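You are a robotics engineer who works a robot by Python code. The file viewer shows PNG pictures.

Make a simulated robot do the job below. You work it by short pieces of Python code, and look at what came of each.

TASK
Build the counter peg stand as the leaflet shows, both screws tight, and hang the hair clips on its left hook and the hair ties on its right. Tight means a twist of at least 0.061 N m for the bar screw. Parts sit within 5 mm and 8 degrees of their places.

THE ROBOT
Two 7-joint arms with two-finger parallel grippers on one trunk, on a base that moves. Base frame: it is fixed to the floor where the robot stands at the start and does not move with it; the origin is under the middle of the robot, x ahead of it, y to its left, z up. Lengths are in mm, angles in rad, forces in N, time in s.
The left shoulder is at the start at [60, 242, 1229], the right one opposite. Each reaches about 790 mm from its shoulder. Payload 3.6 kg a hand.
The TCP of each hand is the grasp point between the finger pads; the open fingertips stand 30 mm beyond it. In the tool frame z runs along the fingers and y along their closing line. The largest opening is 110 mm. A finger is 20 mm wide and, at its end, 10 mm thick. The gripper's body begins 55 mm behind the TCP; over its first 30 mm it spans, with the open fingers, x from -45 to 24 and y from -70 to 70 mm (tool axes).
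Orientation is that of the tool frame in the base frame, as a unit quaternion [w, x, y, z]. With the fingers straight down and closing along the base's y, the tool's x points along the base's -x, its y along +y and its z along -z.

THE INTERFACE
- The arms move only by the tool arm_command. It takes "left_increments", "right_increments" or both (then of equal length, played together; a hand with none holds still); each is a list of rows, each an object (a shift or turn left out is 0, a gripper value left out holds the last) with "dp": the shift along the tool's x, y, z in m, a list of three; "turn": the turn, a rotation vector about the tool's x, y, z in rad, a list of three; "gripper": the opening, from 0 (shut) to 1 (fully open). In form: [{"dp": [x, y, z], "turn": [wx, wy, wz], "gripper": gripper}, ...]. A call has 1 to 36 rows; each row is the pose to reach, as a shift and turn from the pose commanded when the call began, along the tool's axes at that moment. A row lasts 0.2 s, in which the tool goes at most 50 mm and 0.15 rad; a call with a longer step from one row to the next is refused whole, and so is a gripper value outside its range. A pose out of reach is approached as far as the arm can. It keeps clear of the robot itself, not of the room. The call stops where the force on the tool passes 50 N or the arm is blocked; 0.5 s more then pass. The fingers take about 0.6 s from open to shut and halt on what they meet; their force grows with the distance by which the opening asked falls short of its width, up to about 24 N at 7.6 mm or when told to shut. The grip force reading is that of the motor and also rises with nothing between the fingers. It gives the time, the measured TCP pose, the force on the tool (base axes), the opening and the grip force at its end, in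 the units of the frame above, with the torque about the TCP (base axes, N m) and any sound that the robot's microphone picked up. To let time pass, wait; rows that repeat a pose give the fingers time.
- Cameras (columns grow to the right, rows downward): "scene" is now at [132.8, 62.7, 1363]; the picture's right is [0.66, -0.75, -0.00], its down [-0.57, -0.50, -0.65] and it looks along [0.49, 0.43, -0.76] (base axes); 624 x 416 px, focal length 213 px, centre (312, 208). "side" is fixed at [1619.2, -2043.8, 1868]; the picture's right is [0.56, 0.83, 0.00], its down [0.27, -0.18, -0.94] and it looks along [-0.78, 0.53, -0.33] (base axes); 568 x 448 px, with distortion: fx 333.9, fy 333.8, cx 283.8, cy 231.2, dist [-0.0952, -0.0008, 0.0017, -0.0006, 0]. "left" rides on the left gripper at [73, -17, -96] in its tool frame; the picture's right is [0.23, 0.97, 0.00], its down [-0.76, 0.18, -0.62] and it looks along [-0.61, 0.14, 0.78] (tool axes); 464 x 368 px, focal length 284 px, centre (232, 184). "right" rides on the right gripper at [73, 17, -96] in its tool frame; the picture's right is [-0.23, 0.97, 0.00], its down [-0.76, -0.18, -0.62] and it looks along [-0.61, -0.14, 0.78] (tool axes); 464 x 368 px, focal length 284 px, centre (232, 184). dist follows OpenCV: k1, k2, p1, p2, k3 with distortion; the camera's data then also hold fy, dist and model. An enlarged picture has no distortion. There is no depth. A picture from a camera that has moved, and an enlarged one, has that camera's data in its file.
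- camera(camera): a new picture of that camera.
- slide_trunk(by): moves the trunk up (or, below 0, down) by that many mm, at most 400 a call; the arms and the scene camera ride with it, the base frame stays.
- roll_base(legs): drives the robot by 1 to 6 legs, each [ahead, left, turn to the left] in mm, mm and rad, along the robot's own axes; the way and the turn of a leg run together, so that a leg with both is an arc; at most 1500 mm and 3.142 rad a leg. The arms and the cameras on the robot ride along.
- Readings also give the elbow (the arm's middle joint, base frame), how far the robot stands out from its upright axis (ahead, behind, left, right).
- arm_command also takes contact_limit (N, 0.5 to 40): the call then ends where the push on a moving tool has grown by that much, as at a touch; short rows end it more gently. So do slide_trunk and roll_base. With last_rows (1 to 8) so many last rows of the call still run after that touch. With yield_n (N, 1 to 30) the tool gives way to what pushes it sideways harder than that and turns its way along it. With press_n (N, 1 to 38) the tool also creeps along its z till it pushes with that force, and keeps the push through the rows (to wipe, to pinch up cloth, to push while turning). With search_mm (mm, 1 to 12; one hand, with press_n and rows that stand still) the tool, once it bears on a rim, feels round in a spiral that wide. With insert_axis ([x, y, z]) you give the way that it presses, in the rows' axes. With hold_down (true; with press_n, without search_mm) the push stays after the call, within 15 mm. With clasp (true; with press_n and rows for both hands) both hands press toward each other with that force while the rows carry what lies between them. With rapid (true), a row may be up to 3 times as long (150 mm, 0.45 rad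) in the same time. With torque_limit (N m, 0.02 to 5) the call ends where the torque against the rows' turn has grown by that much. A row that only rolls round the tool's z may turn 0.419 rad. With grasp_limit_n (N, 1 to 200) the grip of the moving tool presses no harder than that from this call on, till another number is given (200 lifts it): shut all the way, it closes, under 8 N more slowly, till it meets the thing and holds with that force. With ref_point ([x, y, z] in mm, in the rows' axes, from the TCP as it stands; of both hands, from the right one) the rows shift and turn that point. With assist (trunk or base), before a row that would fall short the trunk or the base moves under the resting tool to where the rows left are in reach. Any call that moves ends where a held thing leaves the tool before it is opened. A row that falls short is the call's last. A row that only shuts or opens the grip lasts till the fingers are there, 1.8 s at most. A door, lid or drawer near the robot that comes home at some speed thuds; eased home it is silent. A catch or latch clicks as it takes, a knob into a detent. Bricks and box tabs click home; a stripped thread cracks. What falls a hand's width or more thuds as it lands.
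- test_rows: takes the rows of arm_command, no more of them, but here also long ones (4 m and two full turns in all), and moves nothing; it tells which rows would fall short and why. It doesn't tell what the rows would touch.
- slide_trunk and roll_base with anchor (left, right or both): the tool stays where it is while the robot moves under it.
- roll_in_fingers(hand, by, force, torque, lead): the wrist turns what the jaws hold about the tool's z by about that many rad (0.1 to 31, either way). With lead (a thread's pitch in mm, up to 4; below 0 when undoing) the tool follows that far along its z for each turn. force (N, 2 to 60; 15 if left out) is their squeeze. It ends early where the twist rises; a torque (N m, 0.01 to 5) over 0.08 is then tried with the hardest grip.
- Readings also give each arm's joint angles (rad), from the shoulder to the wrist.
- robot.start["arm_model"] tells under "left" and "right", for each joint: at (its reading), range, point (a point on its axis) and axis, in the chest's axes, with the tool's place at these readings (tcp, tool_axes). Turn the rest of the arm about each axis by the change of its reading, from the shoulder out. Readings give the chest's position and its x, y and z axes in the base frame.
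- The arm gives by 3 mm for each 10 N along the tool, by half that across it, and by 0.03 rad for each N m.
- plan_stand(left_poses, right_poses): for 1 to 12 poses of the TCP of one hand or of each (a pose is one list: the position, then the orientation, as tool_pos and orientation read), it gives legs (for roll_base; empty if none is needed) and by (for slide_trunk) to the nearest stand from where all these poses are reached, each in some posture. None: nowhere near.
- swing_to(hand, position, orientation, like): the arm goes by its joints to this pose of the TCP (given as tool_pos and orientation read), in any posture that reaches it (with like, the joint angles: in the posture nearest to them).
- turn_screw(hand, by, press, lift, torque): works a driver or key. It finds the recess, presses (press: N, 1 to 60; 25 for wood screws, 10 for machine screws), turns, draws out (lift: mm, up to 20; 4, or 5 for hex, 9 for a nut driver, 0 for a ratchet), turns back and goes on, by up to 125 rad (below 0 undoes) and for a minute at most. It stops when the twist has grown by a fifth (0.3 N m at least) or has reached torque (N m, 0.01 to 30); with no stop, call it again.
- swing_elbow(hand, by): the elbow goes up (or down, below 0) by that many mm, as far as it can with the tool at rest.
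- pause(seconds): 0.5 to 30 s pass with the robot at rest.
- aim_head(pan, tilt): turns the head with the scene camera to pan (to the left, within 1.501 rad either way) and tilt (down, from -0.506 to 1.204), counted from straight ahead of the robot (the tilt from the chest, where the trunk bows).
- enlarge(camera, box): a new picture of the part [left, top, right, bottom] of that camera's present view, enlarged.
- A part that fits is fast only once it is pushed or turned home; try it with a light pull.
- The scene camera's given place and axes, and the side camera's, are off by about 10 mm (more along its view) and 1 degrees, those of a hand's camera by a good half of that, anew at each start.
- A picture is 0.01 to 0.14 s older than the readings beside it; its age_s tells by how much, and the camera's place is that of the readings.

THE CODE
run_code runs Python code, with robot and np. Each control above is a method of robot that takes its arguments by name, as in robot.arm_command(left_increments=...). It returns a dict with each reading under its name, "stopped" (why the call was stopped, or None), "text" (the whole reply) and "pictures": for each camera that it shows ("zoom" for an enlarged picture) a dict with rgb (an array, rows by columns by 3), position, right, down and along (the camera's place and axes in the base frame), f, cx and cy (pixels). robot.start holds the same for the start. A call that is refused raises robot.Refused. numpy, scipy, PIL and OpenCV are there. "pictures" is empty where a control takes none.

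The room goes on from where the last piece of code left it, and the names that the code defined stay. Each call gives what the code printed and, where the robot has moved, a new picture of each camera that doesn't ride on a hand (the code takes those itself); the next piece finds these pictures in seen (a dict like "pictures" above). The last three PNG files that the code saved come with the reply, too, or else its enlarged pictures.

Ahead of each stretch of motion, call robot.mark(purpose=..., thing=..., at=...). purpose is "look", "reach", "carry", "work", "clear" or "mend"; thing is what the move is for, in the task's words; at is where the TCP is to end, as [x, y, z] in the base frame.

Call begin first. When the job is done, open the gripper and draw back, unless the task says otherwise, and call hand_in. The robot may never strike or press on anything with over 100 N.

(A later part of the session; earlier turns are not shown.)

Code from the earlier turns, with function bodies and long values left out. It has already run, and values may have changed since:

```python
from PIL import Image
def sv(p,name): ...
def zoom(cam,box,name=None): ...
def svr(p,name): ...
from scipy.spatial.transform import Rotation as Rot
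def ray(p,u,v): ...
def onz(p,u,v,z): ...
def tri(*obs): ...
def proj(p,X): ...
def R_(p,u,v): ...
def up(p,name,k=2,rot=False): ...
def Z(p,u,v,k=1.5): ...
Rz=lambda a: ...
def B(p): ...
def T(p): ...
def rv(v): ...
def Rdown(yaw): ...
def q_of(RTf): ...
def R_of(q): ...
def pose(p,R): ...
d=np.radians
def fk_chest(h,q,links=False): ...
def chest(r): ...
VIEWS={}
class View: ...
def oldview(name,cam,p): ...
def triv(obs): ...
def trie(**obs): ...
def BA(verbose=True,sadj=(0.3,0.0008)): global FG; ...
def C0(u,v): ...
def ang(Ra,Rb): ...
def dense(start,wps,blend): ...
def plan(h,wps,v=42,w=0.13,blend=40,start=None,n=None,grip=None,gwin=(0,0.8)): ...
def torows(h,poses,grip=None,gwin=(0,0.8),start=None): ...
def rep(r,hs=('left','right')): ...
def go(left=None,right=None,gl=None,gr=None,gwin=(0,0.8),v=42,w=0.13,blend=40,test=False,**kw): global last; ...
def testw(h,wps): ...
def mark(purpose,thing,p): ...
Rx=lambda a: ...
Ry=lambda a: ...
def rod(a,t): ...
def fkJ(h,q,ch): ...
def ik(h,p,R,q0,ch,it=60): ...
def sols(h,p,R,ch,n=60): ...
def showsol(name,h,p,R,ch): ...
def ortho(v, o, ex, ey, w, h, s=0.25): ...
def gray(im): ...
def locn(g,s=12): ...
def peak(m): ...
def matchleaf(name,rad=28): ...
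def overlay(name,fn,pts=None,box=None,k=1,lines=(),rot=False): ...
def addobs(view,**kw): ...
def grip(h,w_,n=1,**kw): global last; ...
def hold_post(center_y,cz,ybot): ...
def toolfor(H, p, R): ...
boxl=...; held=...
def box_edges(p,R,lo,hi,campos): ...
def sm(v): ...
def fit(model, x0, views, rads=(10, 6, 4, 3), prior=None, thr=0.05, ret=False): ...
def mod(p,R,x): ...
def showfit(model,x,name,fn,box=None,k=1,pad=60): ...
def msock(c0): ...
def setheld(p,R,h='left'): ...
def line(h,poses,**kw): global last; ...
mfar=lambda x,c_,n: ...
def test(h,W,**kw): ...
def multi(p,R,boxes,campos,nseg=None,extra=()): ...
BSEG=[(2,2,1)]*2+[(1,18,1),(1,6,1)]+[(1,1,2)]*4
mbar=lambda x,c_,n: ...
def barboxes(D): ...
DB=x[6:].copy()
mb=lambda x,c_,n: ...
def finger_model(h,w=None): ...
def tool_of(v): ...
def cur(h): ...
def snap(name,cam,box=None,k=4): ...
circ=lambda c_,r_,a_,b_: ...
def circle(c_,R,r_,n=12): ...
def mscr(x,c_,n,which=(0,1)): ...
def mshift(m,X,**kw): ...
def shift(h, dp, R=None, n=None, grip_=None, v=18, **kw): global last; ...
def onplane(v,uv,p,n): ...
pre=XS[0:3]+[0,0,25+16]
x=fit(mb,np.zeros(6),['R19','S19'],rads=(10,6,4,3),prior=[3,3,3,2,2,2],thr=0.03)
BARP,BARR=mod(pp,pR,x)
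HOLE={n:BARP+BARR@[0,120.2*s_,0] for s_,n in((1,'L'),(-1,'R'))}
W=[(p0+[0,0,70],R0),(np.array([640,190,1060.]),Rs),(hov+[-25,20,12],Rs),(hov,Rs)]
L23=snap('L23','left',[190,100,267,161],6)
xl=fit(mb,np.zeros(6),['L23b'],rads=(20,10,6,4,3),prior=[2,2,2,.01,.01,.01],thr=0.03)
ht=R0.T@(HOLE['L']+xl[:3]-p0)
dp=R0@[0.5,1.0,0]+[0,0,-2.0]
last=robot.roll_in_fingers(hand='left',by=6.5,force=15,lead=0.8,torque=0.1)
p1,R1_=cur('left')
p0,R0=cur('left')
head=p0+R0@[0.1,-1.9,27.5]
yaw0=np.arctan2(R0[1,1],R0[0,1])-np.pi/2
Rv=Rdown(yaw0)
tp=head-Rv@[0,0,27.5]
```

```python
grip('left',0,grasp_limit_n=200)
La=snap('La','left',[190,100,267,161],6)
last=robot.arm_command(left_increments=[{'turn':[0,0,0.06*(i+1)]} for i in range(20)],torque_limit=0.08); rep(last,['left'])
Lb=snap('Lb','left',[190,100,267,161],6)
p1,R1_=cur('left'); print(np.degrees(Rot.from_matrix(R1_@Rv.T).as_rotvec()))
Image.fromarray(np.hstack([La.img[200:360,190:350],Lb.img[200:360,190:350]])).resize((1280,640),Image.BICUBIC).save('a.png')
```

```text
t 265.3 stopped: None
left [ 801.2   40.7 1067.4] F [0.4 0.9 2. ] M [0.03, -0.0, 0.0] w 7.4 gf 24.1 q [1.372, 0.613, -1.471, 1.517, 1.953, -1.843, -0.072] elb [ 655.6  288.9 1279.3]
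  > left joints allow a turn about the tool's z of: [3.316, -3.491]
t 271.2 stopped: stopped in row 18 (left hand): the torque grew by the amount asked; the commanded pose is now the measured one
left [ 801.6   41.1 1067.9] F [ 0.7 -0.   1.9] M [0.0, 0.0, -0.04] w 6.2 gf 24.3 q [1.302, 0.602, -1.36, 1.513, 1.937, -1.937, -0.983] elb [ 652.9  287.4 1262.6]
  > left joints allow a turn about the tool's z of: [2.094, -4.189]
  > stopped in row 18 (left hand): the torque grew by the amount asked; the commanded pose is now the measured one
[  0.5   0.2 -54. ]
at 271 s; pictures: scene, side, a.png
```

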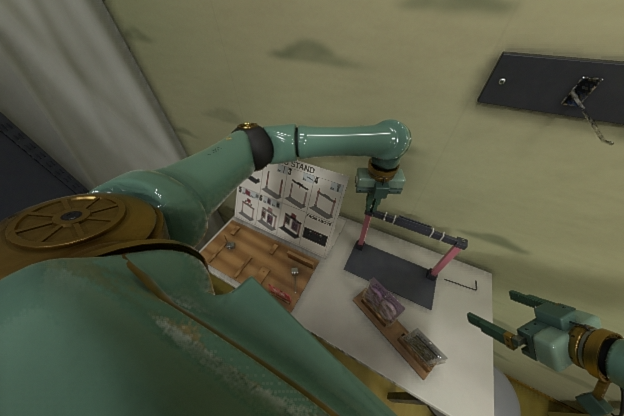

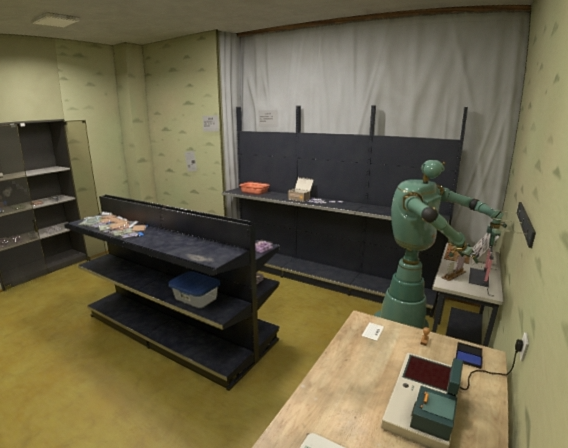

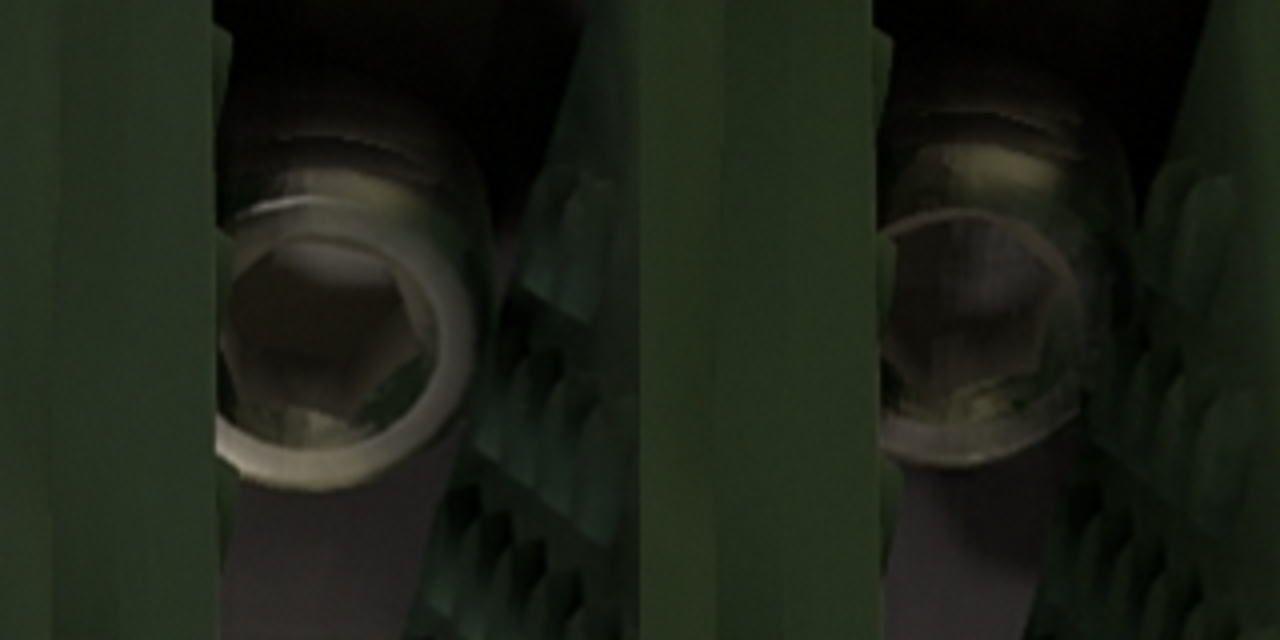

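```python
print(trie(S1=(403,739),S2=(335,742),L11=(637,696)),trie(S1=(533,811),S2=(443,802),z2=(507,275)))
sg0=np.array([524,204,886.]); 
msg=lambda x,c_,n:box_edges(*mod(sg0,Rz(d(-1.8)),x),[-x[6],-x[7],-x[8]],[x[6],x[7],0],c_)
a_,_=trie(S1=(403,739),S2=(335,742),L11=(637,696)); b_,_=trie(S1=(533,811),S2=(443,802),z2=(507,275)); sg0=(a_+b_)/2
XG=fit(msg,[0,0,0,0,5,0,1.3,37.5,55],['S1','S2','L11','z2','L3'],rads=(14,10,6,4,3),prior=[3,3,3,1,8,2,0.5,2,3])
print(mod(sg0,Rz(d(-1.8)),XG)[0])
showfit(msg,XG,'S1','a.png'); showfit(msg,XG,'L11','b.png'); showfit(msg,XG,'z2','c.png')
```

```text
(array([533.4, 259.5, 852.1]), [1.7, 3.0, 3.4]) (array([524.9, 167.6, 885.3]), [1.4, 1.7, 0.4])
fit [1.23, -4.21, 2.8, -0.98, 3.88, -0.0, -0.04, 38.67, 55.92] n [63, 51, 102, 55, 72] med 0.68 inl 0.82
[530.4 209.3 871.5]
at 271 s; pictures: a.png, b.png, c.png
```

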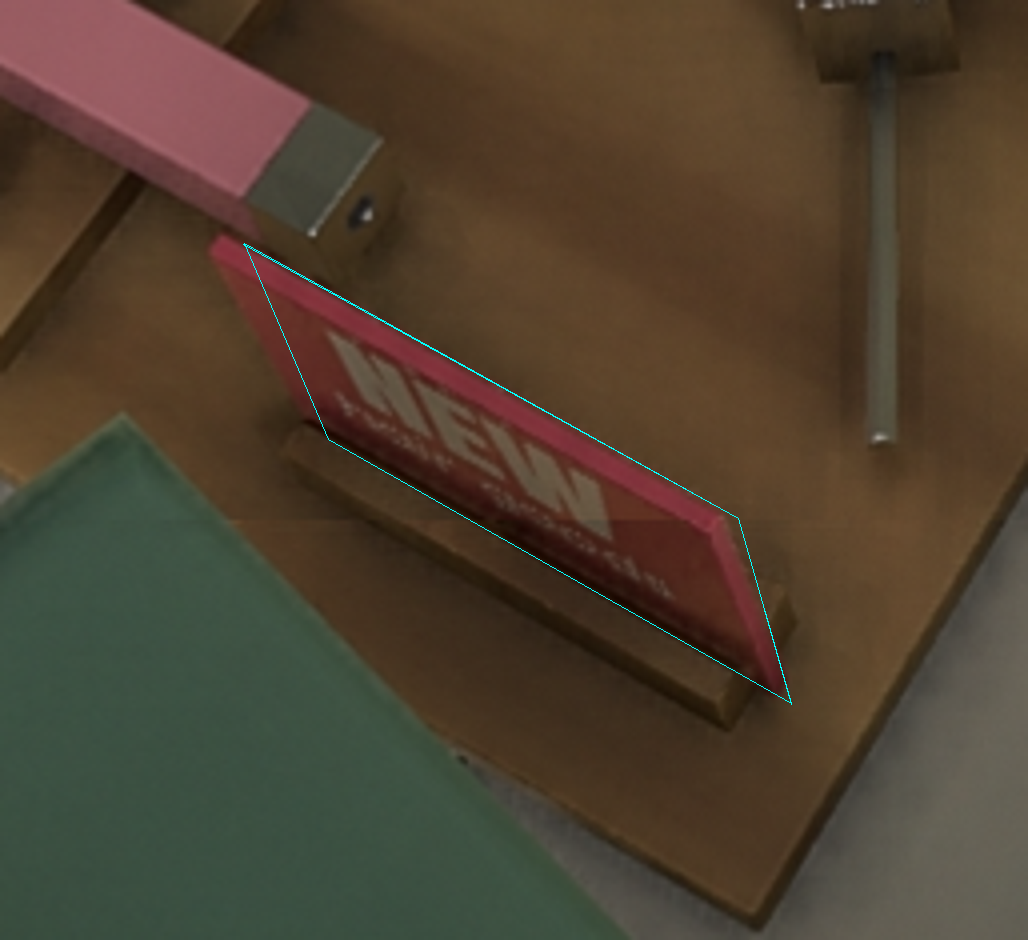

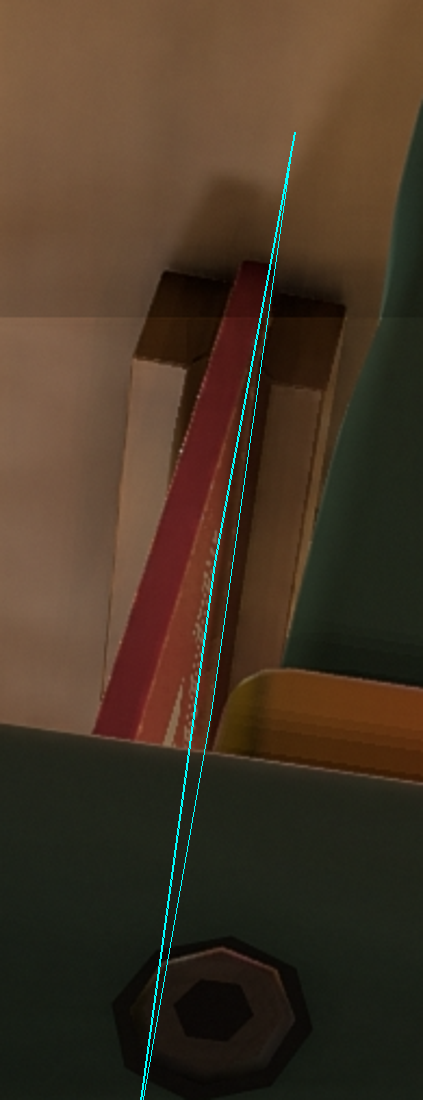

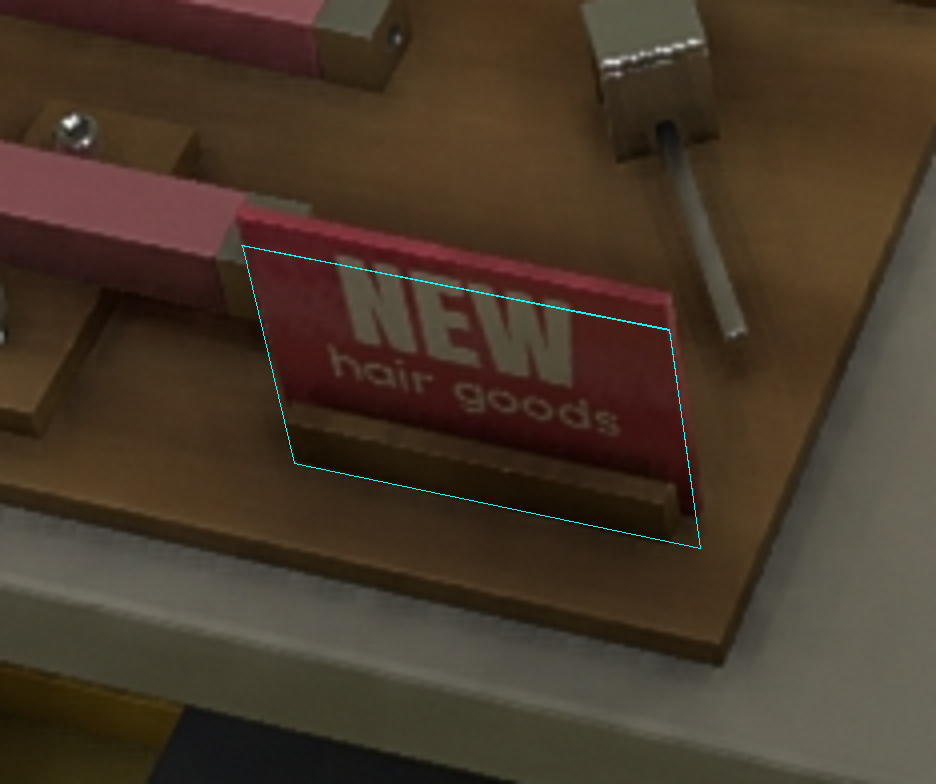

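```python
sg0=np.array([526.5,205.5,885.])
XG=fit(msg,[0,0,0,0,0,0,1.3,38,56],['S1','S2','L11','z2','L3'],rads=(8,6,4,3),prior=[3,3,3,0.5,3,2,0.3,2,1])
SGP,SGR=mod(sg0,Rz(d(-1.8)),XG); print(SGP)
showfit(msg,XG,'S1','b.png'); 
assert np.linalg.norm(XG[:3])<4
p0,R0=cur('left')
mark('clear','second screw',p0+[0,0,25])
grip('left',16)
Rsg=Rz(d(-1.8))@Rdown(d(-90)); pre=SGP+[0,0,30+14]
W=[(p0+[0,0,28],R0),(np.array([720,100,1090.]),R0),(pre+[10,0,45],Rsg),(pre,Rsg)]
ps=test('left',W,blend=40)
mark('reach','sign',pre)
go(left=W,blend=40)
L26=snap('L26','left',[120,0,348,270],4)
x=fit(msg,XG,['L26'],rads=(16,10,6,4,3),prior=[2,2,2,0.1,0.1,0.5,0.01,0.01,0.01]); showfit(msg,x,'L26','a.png')
```

```text
fit [0.13, 1.17, -4.28, -0.18, 0.47, 0.08, 1.5, 36.8, 51.24] n [60, 53, 88, 50, 76] med 0.71 inl 0.77
[526.6 206.7 880.7]
Traceback (most recent call last):
  File "code61", line 6, in <module>
    assert np.linalg.norm(XG[:3])<4
           ^^^^^^^^^^^^^^^^^^^^^^^^
AssertionError
at 271 s; pictures: b.png
```

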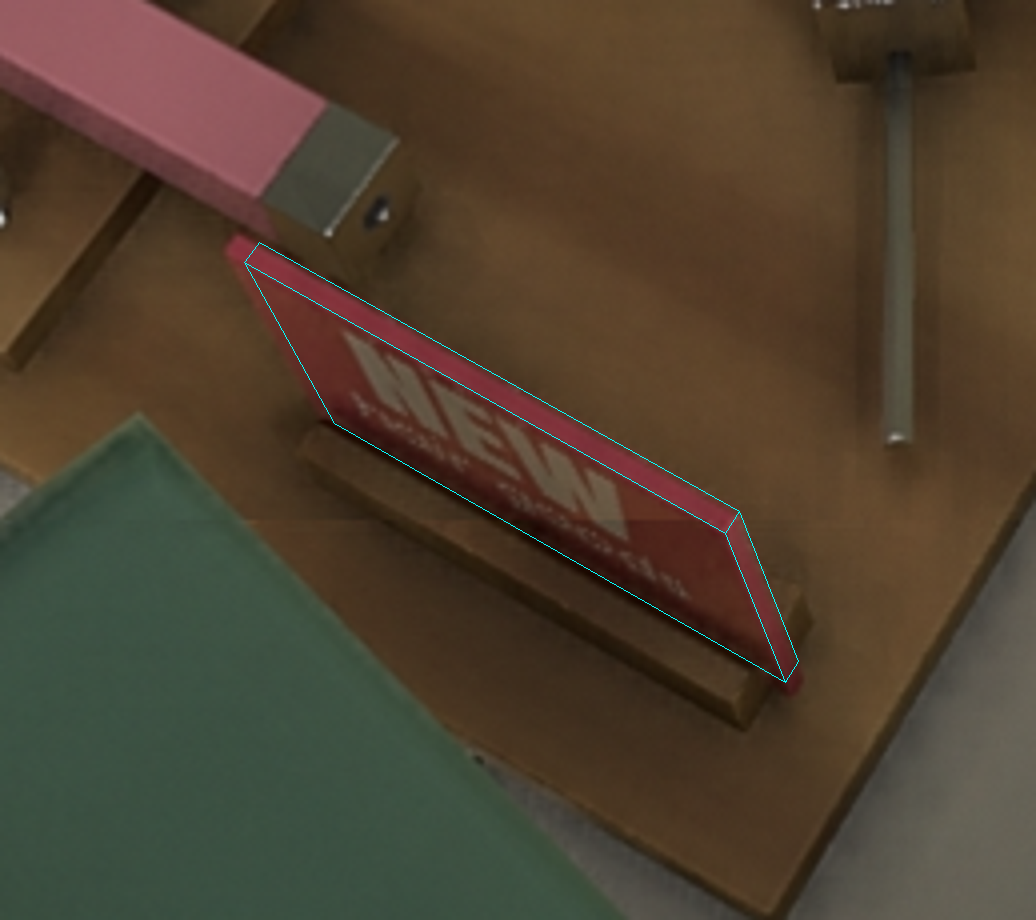

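```python
p0,R0=cur('left')
mark('clear','second screw',p0+[0,0,25])
grip('left',18)
Rsg=Rz(d(-1.8))@Rdown(d(-90)); pre=np.array([526.6,206,885+30+14.])
W=[(p0+[0,0,28],R0),(np.array([720,100,1090.]),R0),(pre+[15,0,45],Rsg),(pre,Rsg)]
ps=plan('left',W,blend=40); t_=robot.test_rows(left_increments=torows('left',ps))['text']; print(t_)
assert 'every row' in t_
mark('reach','sign',pre)
go(left=W,blend=40)
L26=snap('L26','left',[120,0,348,270],4)
showfit(msg,XG,'L26','a.png',box=[0,0,912,1080],k=1)
```

```text
t 271.8 stopped: None
left [ 801.    41.2 1067.8] F [ 0.8 -0.4 -0.9] M [-0.01, 0.0, -0.01] w 18.5 gf 0.2 q [1.3, 0.604, -1.361, 1.517, 1.937, -1.937, -0.979] elb [ 653.7  291.2 1260.6]
  > left joints allow a turn about the tool's z of: [2.094, -4.189]
every row is in reach
t 275.3 stopped: None
left [525.9 205.3 929.1] F [0.6 0.3 0. ] M [-0.01, 0.05, 0.0] w 18.5 gf 0.1 q [0.735, 1.257, -1.639, 2.388, 1.086, -1.426, 0.377] elb [ 507.   468.3 1242.3]
  > left joints allow a turn about the tool's z of: [3.491, -2.618]
  err [ 0.5 -1.2  0. ] [-0.07, 0.08, 0.17]
at 275 s; pictures: scene, side, a.png
```

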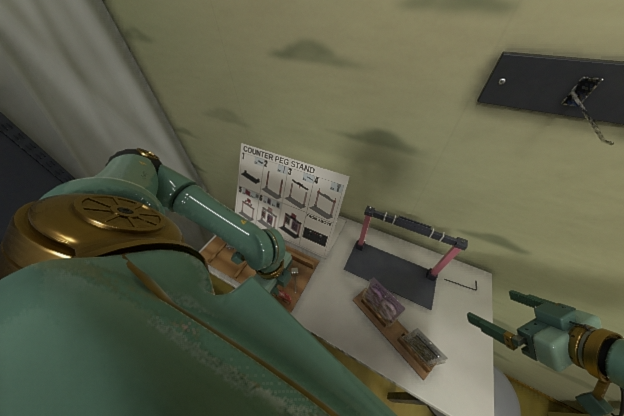

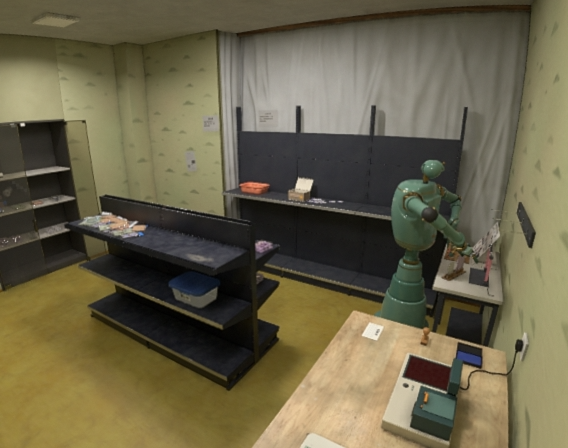

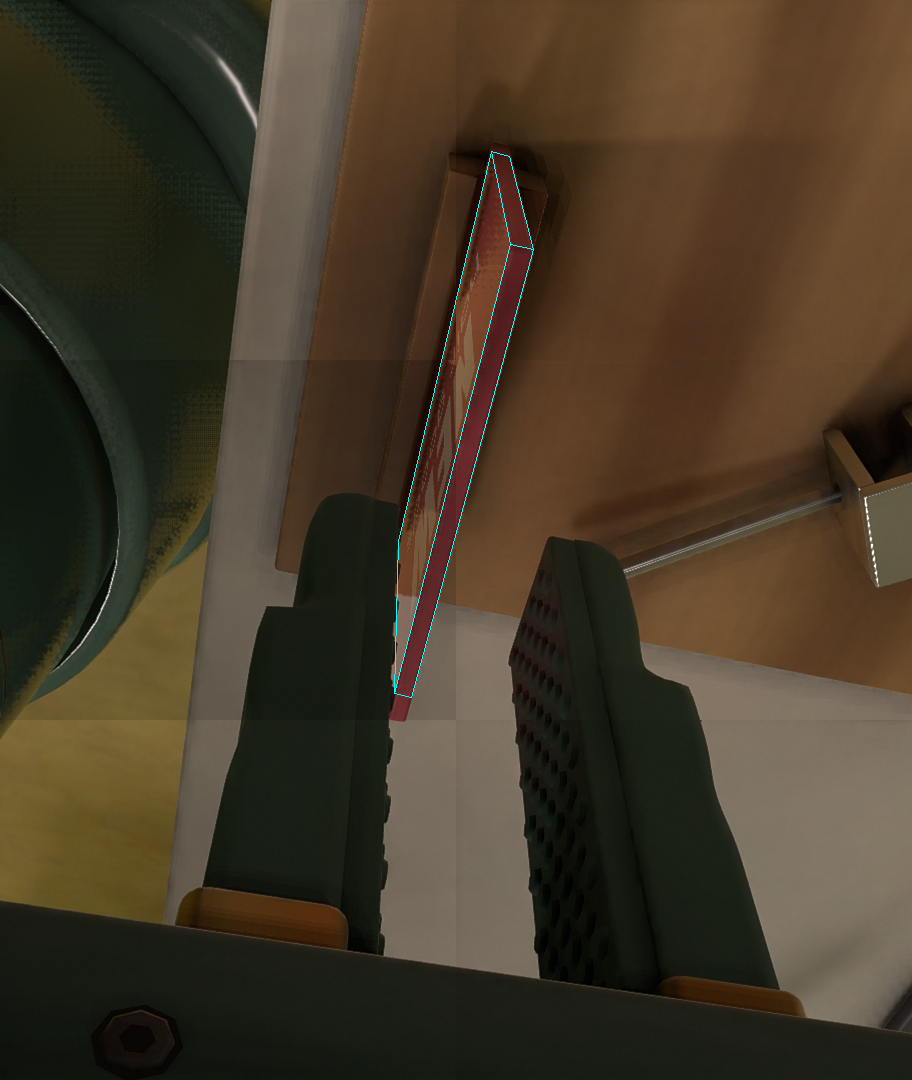

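```python
a_,e1=trie(L26=(522,246),S1=(404,738),z2=(399,252)); b_,e2=trie(L26=(397,720),S1=(533,811),z2=(507,275)); print(a_,e1,b_,e2)
sg0=(a_+b_)/2
XG=fit(msg,[0,0,0,0,0,0,1.45,np.linalg.norm(a_-b_)/2,sg0[2]-829],['S1','S2','L11','z2','L3','L26'],rads=(6,4,3),prior=[1,1,1,0.3,2,1,0.2,1,0.5])
SGP,SGR=mod(sg0,Rz(d(-1.8)),XG); print(SGP)
showfit(msg,XG,'L26','a.png'); showfit(msg,XG,'S1','b.png')
```

```text
[527.4 244.3 885.2] [0.5, 0.3, 0.8] [525.1 167.1 884.5] [0.3, 0.7, 0.7]
fit [0.26, 0.78, -3.67, 0.06, 0.35, 0.03, 1.53, 37.02, 52.19] n [64, 54, 89, 49, 65, 160] med 0.62 inl 0.83
[526.5 206.5 881.2]
at 275 s; pictures: a.png, b.png
```

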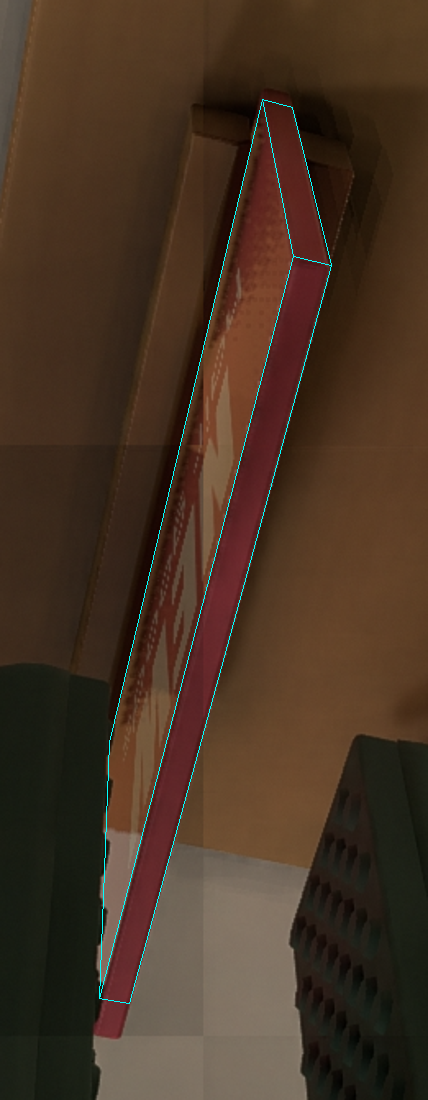

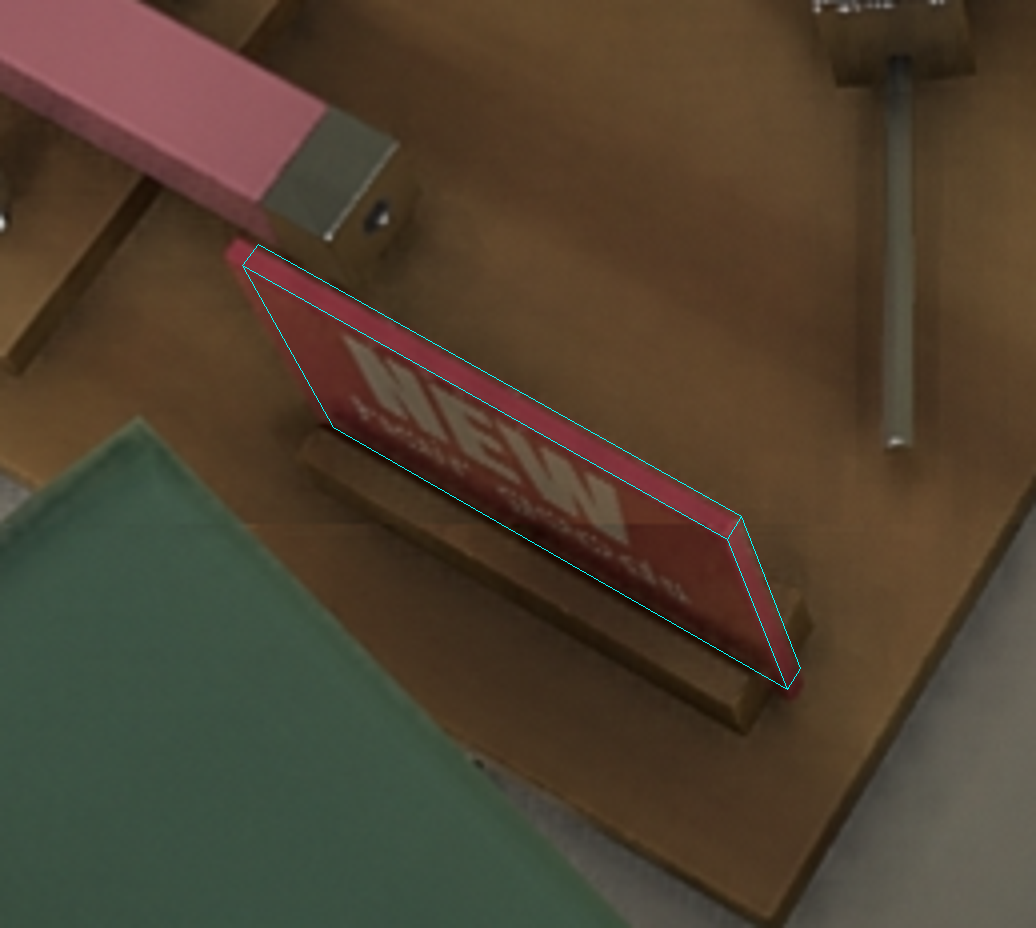

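```python
SGP=sg0.copy(); ysg=d(-1.75); Rsg=Rz(ysg)@Rdown(d(-90))
g=SGP+[0.2,0,8]
mark('reach','sign',g)
go(left=[(g,Rsg)],v=16)
assert last['stopped'] is None
grip('left',0)
L27=snap('L27','left',[170,0,286,270],4)
p0,R0=cur('left'); hb=R0.T@(SGP-[0,0,56]-p0); hb[1]=0
Rh=np.array([R0[:,1],np.cross([0,0,1.],R0[:,1]),[0,0,1]]).T; Rh[:,1]/=np.linalg.norm(Rh[:,1]); Rh[:,2]=np.cross(Rh[:,0],Rh[:,1])
H=(hb,R0.T@Rh); print(H[0])   # frame at the middle of the sign's lower edge
ybar=np.arctan2(BARR[1,0],BARR[0,0]); print(BARP,np.degrees(ybar))
tp,tR=toolfor(H,BARP+[0,0,12.2+6],Rz(ybar))
W=[(p0+[0,0,70],R0),(np.array([650,90,1090.]),tR),(tp+[-25,10,16],tR),(tp,tR)]
ps=plan('left',W,blend=40); t_=robot.test_rows(left_increments=torows('left',ps))['text']; print(t_)
print([(p+R@H[0]).round(0).tolist() for p,R in ps])
```

```text
t 276.6 stopped: None
left [525.8 206.  892.1] F [-0.1 -0.5  0.1] M [0.02, 0.04, 0.0] w 18.5 gf 0.0 q [0.674, 1.197, -1.656, 2.276, 0.991, -1.344, 0.351] elb [ 513.2  454.7 1226.4]
  > left joints allow a turn about the tool's z of: [3.491, -2.793]
  err [-0.4 -0.4 -0.5] [-0.05, 0.17, 0.12]
t 277.2 stopped: None
left [525.4 206.  894.7] F [0.1 0.6 1. ] M [-0.02, 0.01, -0.01] w 2.0 gf 23.6 q [0.675, 1.197, -1.656, 2.276, 0.995, -1.344, 0.351] elb [ 508.7  454.2 1227.3]
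  > left joints allow a turn about the tool's z of: [3.491, -2.793]
[-0.1  0.  64.6]
[ 797.2  -77.9 1036.5] -1.8258768395491132
every row is in reach
[[526.0, 206.0, 839.0], [526.0, 206.0, 868.0], [535.0, 197.0, 904.0], [556.0, 177.0, 930.0], [579.0, 156.0, 954.0], [602.0, 134.0, 977.0], [625.0, 113.0, 1000.0], [649.0, 89.0, 1021.0], [672.0, 61.0, 1034.0], [696.0, 31.0, 1042.0], [719.0, 1.0, 1051.0], [742.0, -29.0, 1060.0], [767.0, -59.0, 1066.0], [789.0, -75.0, 1060.0], [797.0, -78.0, 1055.0]]
at 277 s; pictures: scene, side, 468_zoom.png, 469_zoom.png, 470_zoom.png
```

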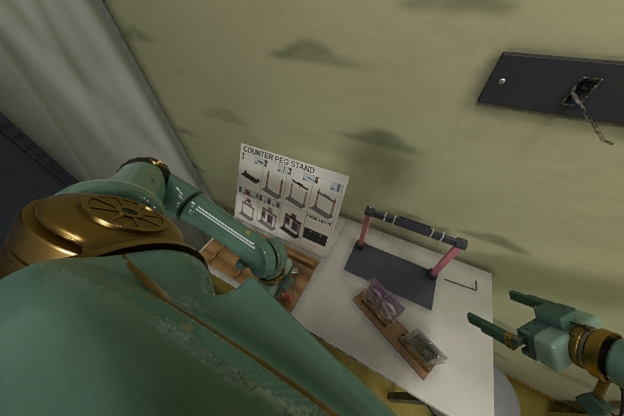

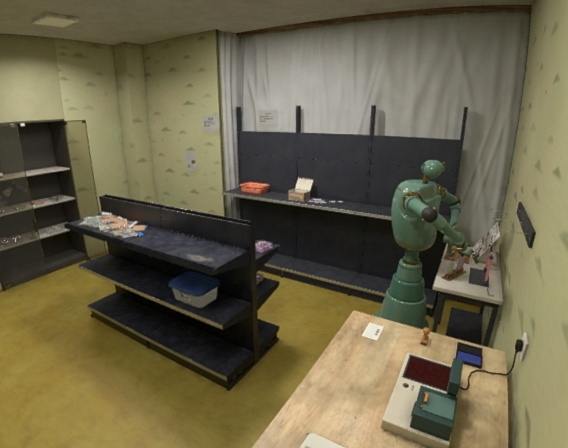

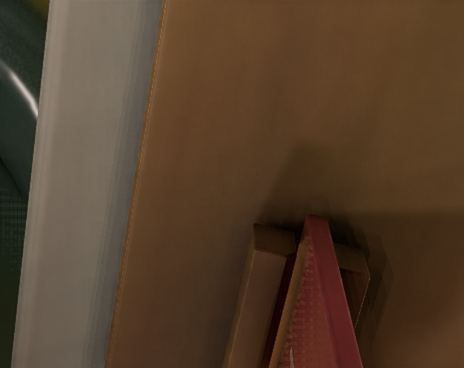

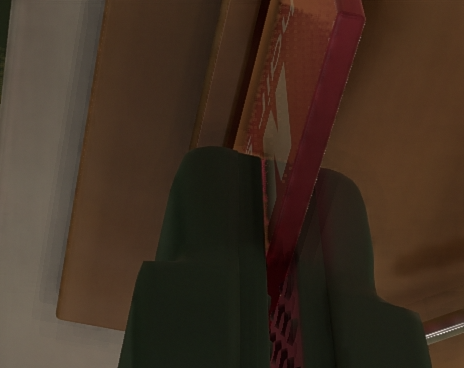

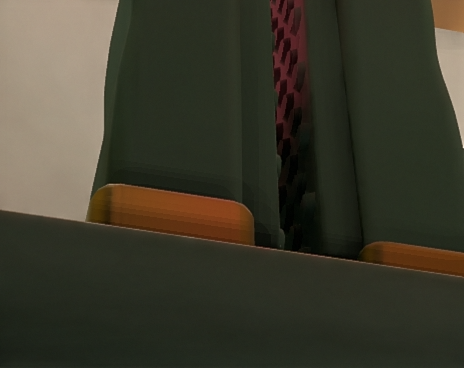

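```python
mark('carry','sign',tp)
go(left=W,blend=40)
L28=snap('L28','left',[150,0,304,184],6); R28=snap('R28','right',[210,170,364,250],6); S28=snap('S28','scene',[370,170,474,239],6)
pp,pR=held(H)
LN=boxl(pp,pR,[-1.5,-38.5,0],[1.5,38.5,56])
overlay('L28','a.png',lines=[]); overlay('R28','b.png',lines=[],k=1.6); overlay('S28','c.png',lines=[],k=2)
```

```text
t 280.6 stopped: None
left [ 794.7  -79.7 1120.1] F [-0.1 -0.3 -0.8] M [0.01, -0.0, -0.02] w 2.0 gf 23.8 q [1.459, 0.265, -1.414, 1.264, 2.049, -2.004, 0.295] elb [ 672.5  181.6 1297.5]
  > left joints allow a turn about the tool's z of: [3.665, -3.316]
  err [-2.2 -2.   0.9] [0.23, -0.24, 0.17]
at 281 s; pictures: scene, side, a.png, b.png, c.png
```

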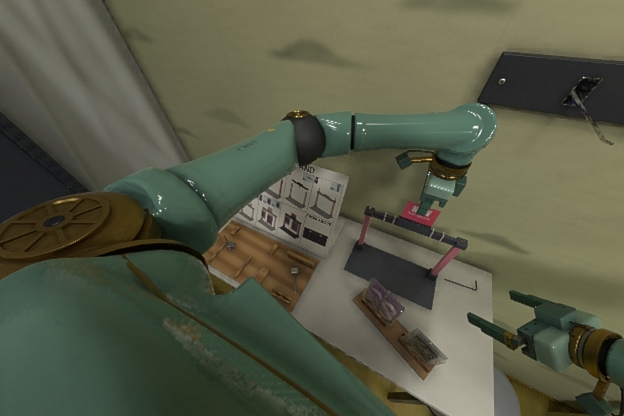

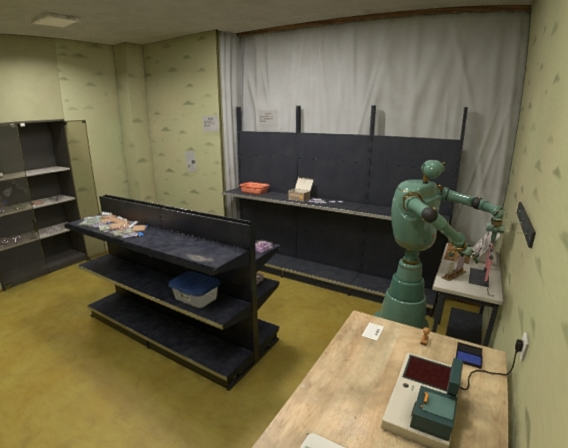

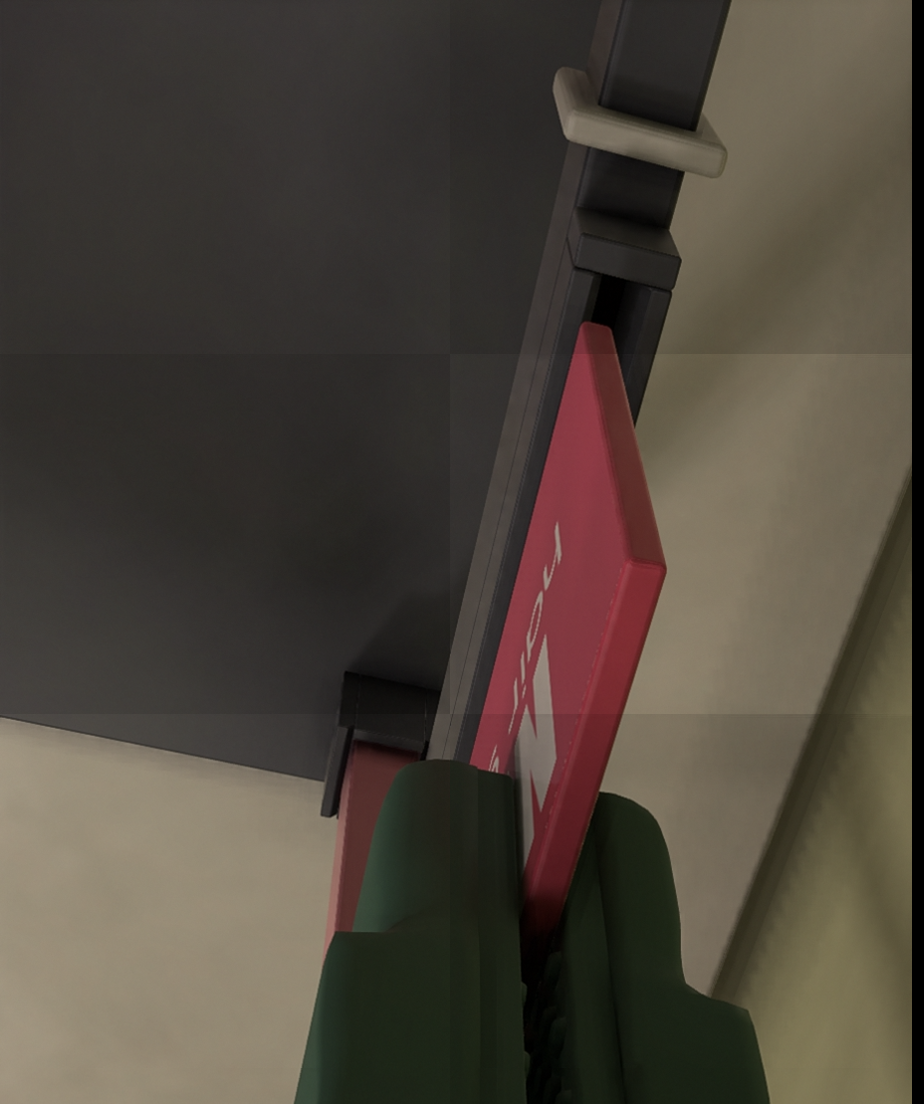

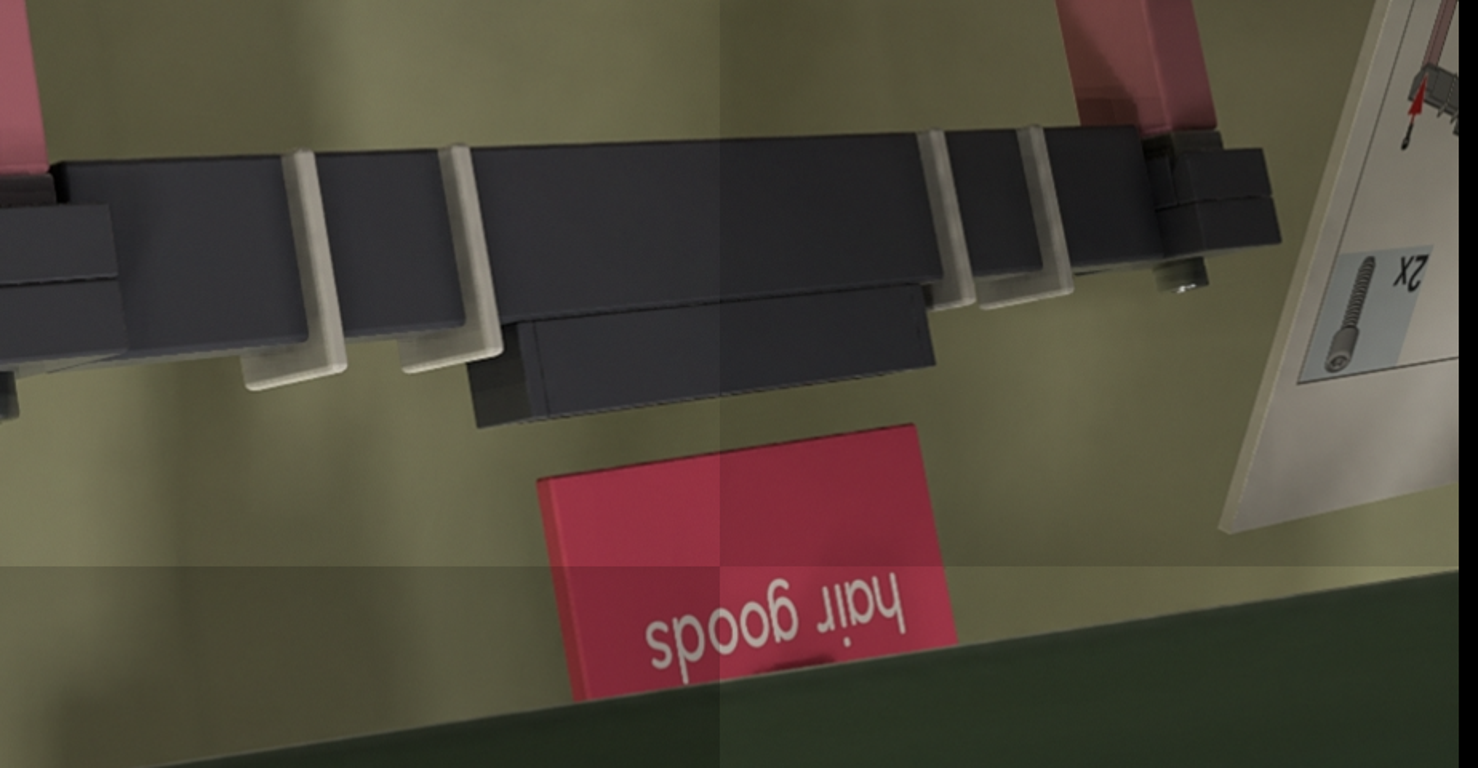

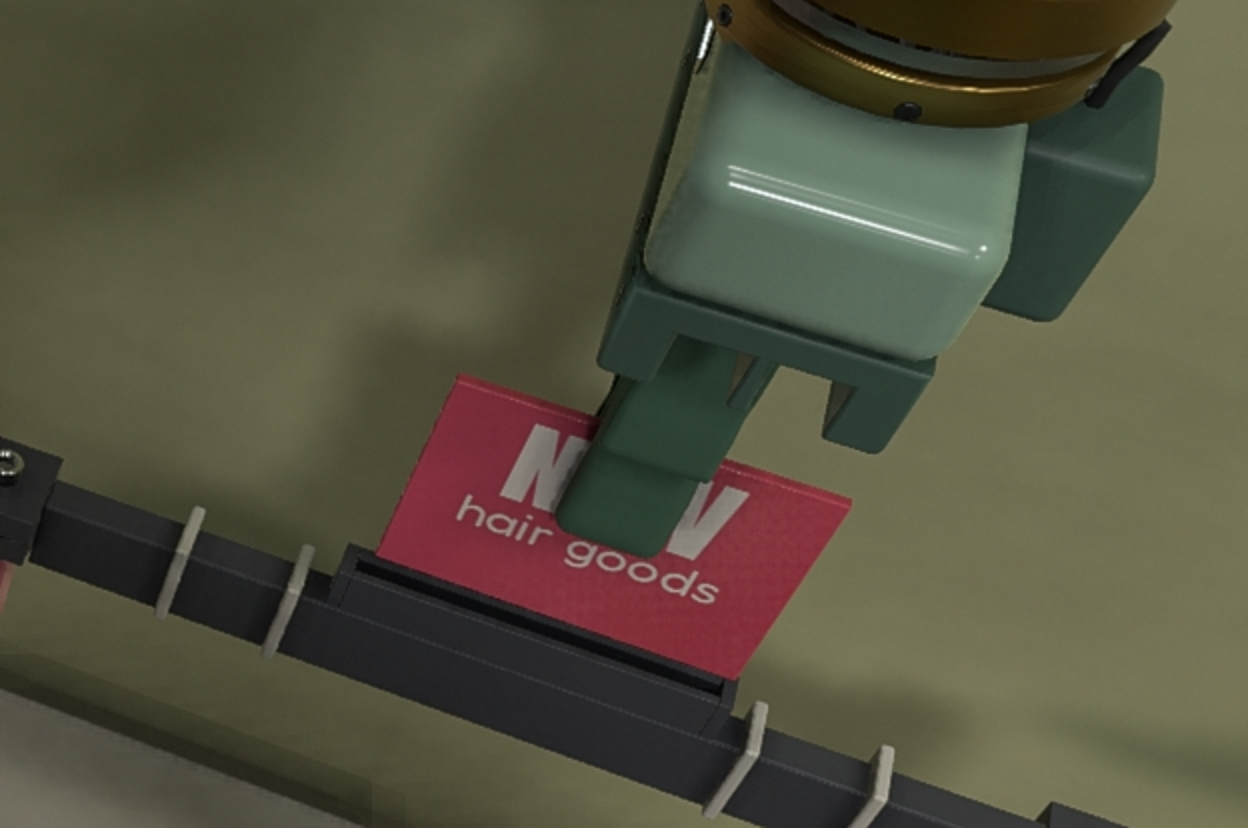

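```python
def register(names,rads=(12,8,5,3)):
    global BARP,BARR,pp,pR
    for n in names:
        v=VIEWS[n]
        m=lambda x,c_,nn:multi(BARP+x[:3],BARR,barboxes(DB),c_,BSEG)
        x=fit(m,np.zeros(3),[n],rads=rads,prior=[0.5,0.5,0.5],thr=0.03); v.p0=v.p0-x[:3]
sp,sR_=held(H)
pp,pR=BARP,BARR
x=fit(mb,np.zeros(6),['R28','S28','L28'],rads=(10,6,4,3),prior=[3,3,3,1,1,1],thr=0.03); BARP,BARR=mod(pp,pR,x)
register(['L28','R28','S28'])
msn=lambda x,c_,n:box_edges(*mod(sp,sR_,x),[-x[6],-x[7],0],[x[6],x[7],x[8]],c_)
x=fit(msn,[0,0,0,0,0,0,1.5,38,56],['L28','R28','S28'],rads=(14,10,6,4,3),prior=[3,3,3,1,1,1,0.2,1,2],thr=0.15)
sb,sRb=mod(sp,sR_,x); print('rel',BARR.T@(sb-BARP),np.degrees(Rot.from_matrix(BARR.T@sRb).as_rotvec()).round(2).tolist())
both=lambda x,c_,n:msn(x,c_,n)+multi(BARP,BARR,barboxes(DB),c_,BSEG)
showfit(both,x,'L28','a.png',box=[300,0,912,1000],k=1); showfit(both,x,'R28','b.png',box=[200,50,700,480],k=2.5); showfit(both,x,'S28','c.png',box=[120,160,460,410],k=3.5)
```

```text
fit [0.34, 0.57, -0.03, 0.05, 0.37, 0.05] n [542, 265, 521] med 0.66 inl 0.81
fit [-0.04, -0.03, 0.57] n [522] med 0.78 inl 0.75
fit [-0.32, -0.0, 0.03] n [547] med 0.46 inl 0.88
fit [0.42, -0.49, -1.25] n [287] med 0.64 inl 0.88
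fit [-0.3, 0.69, 0.49, -0.43, 0.25, 0.01, 1.19, 37.91, 58.66] n [117, 84, 85] med 0.43 inl 0.94
rel [-2.6 -1.6 19.6] [-0.17, -0.21, 0.12]
at 281 s; pictures: a.png, b.png, c.png
```

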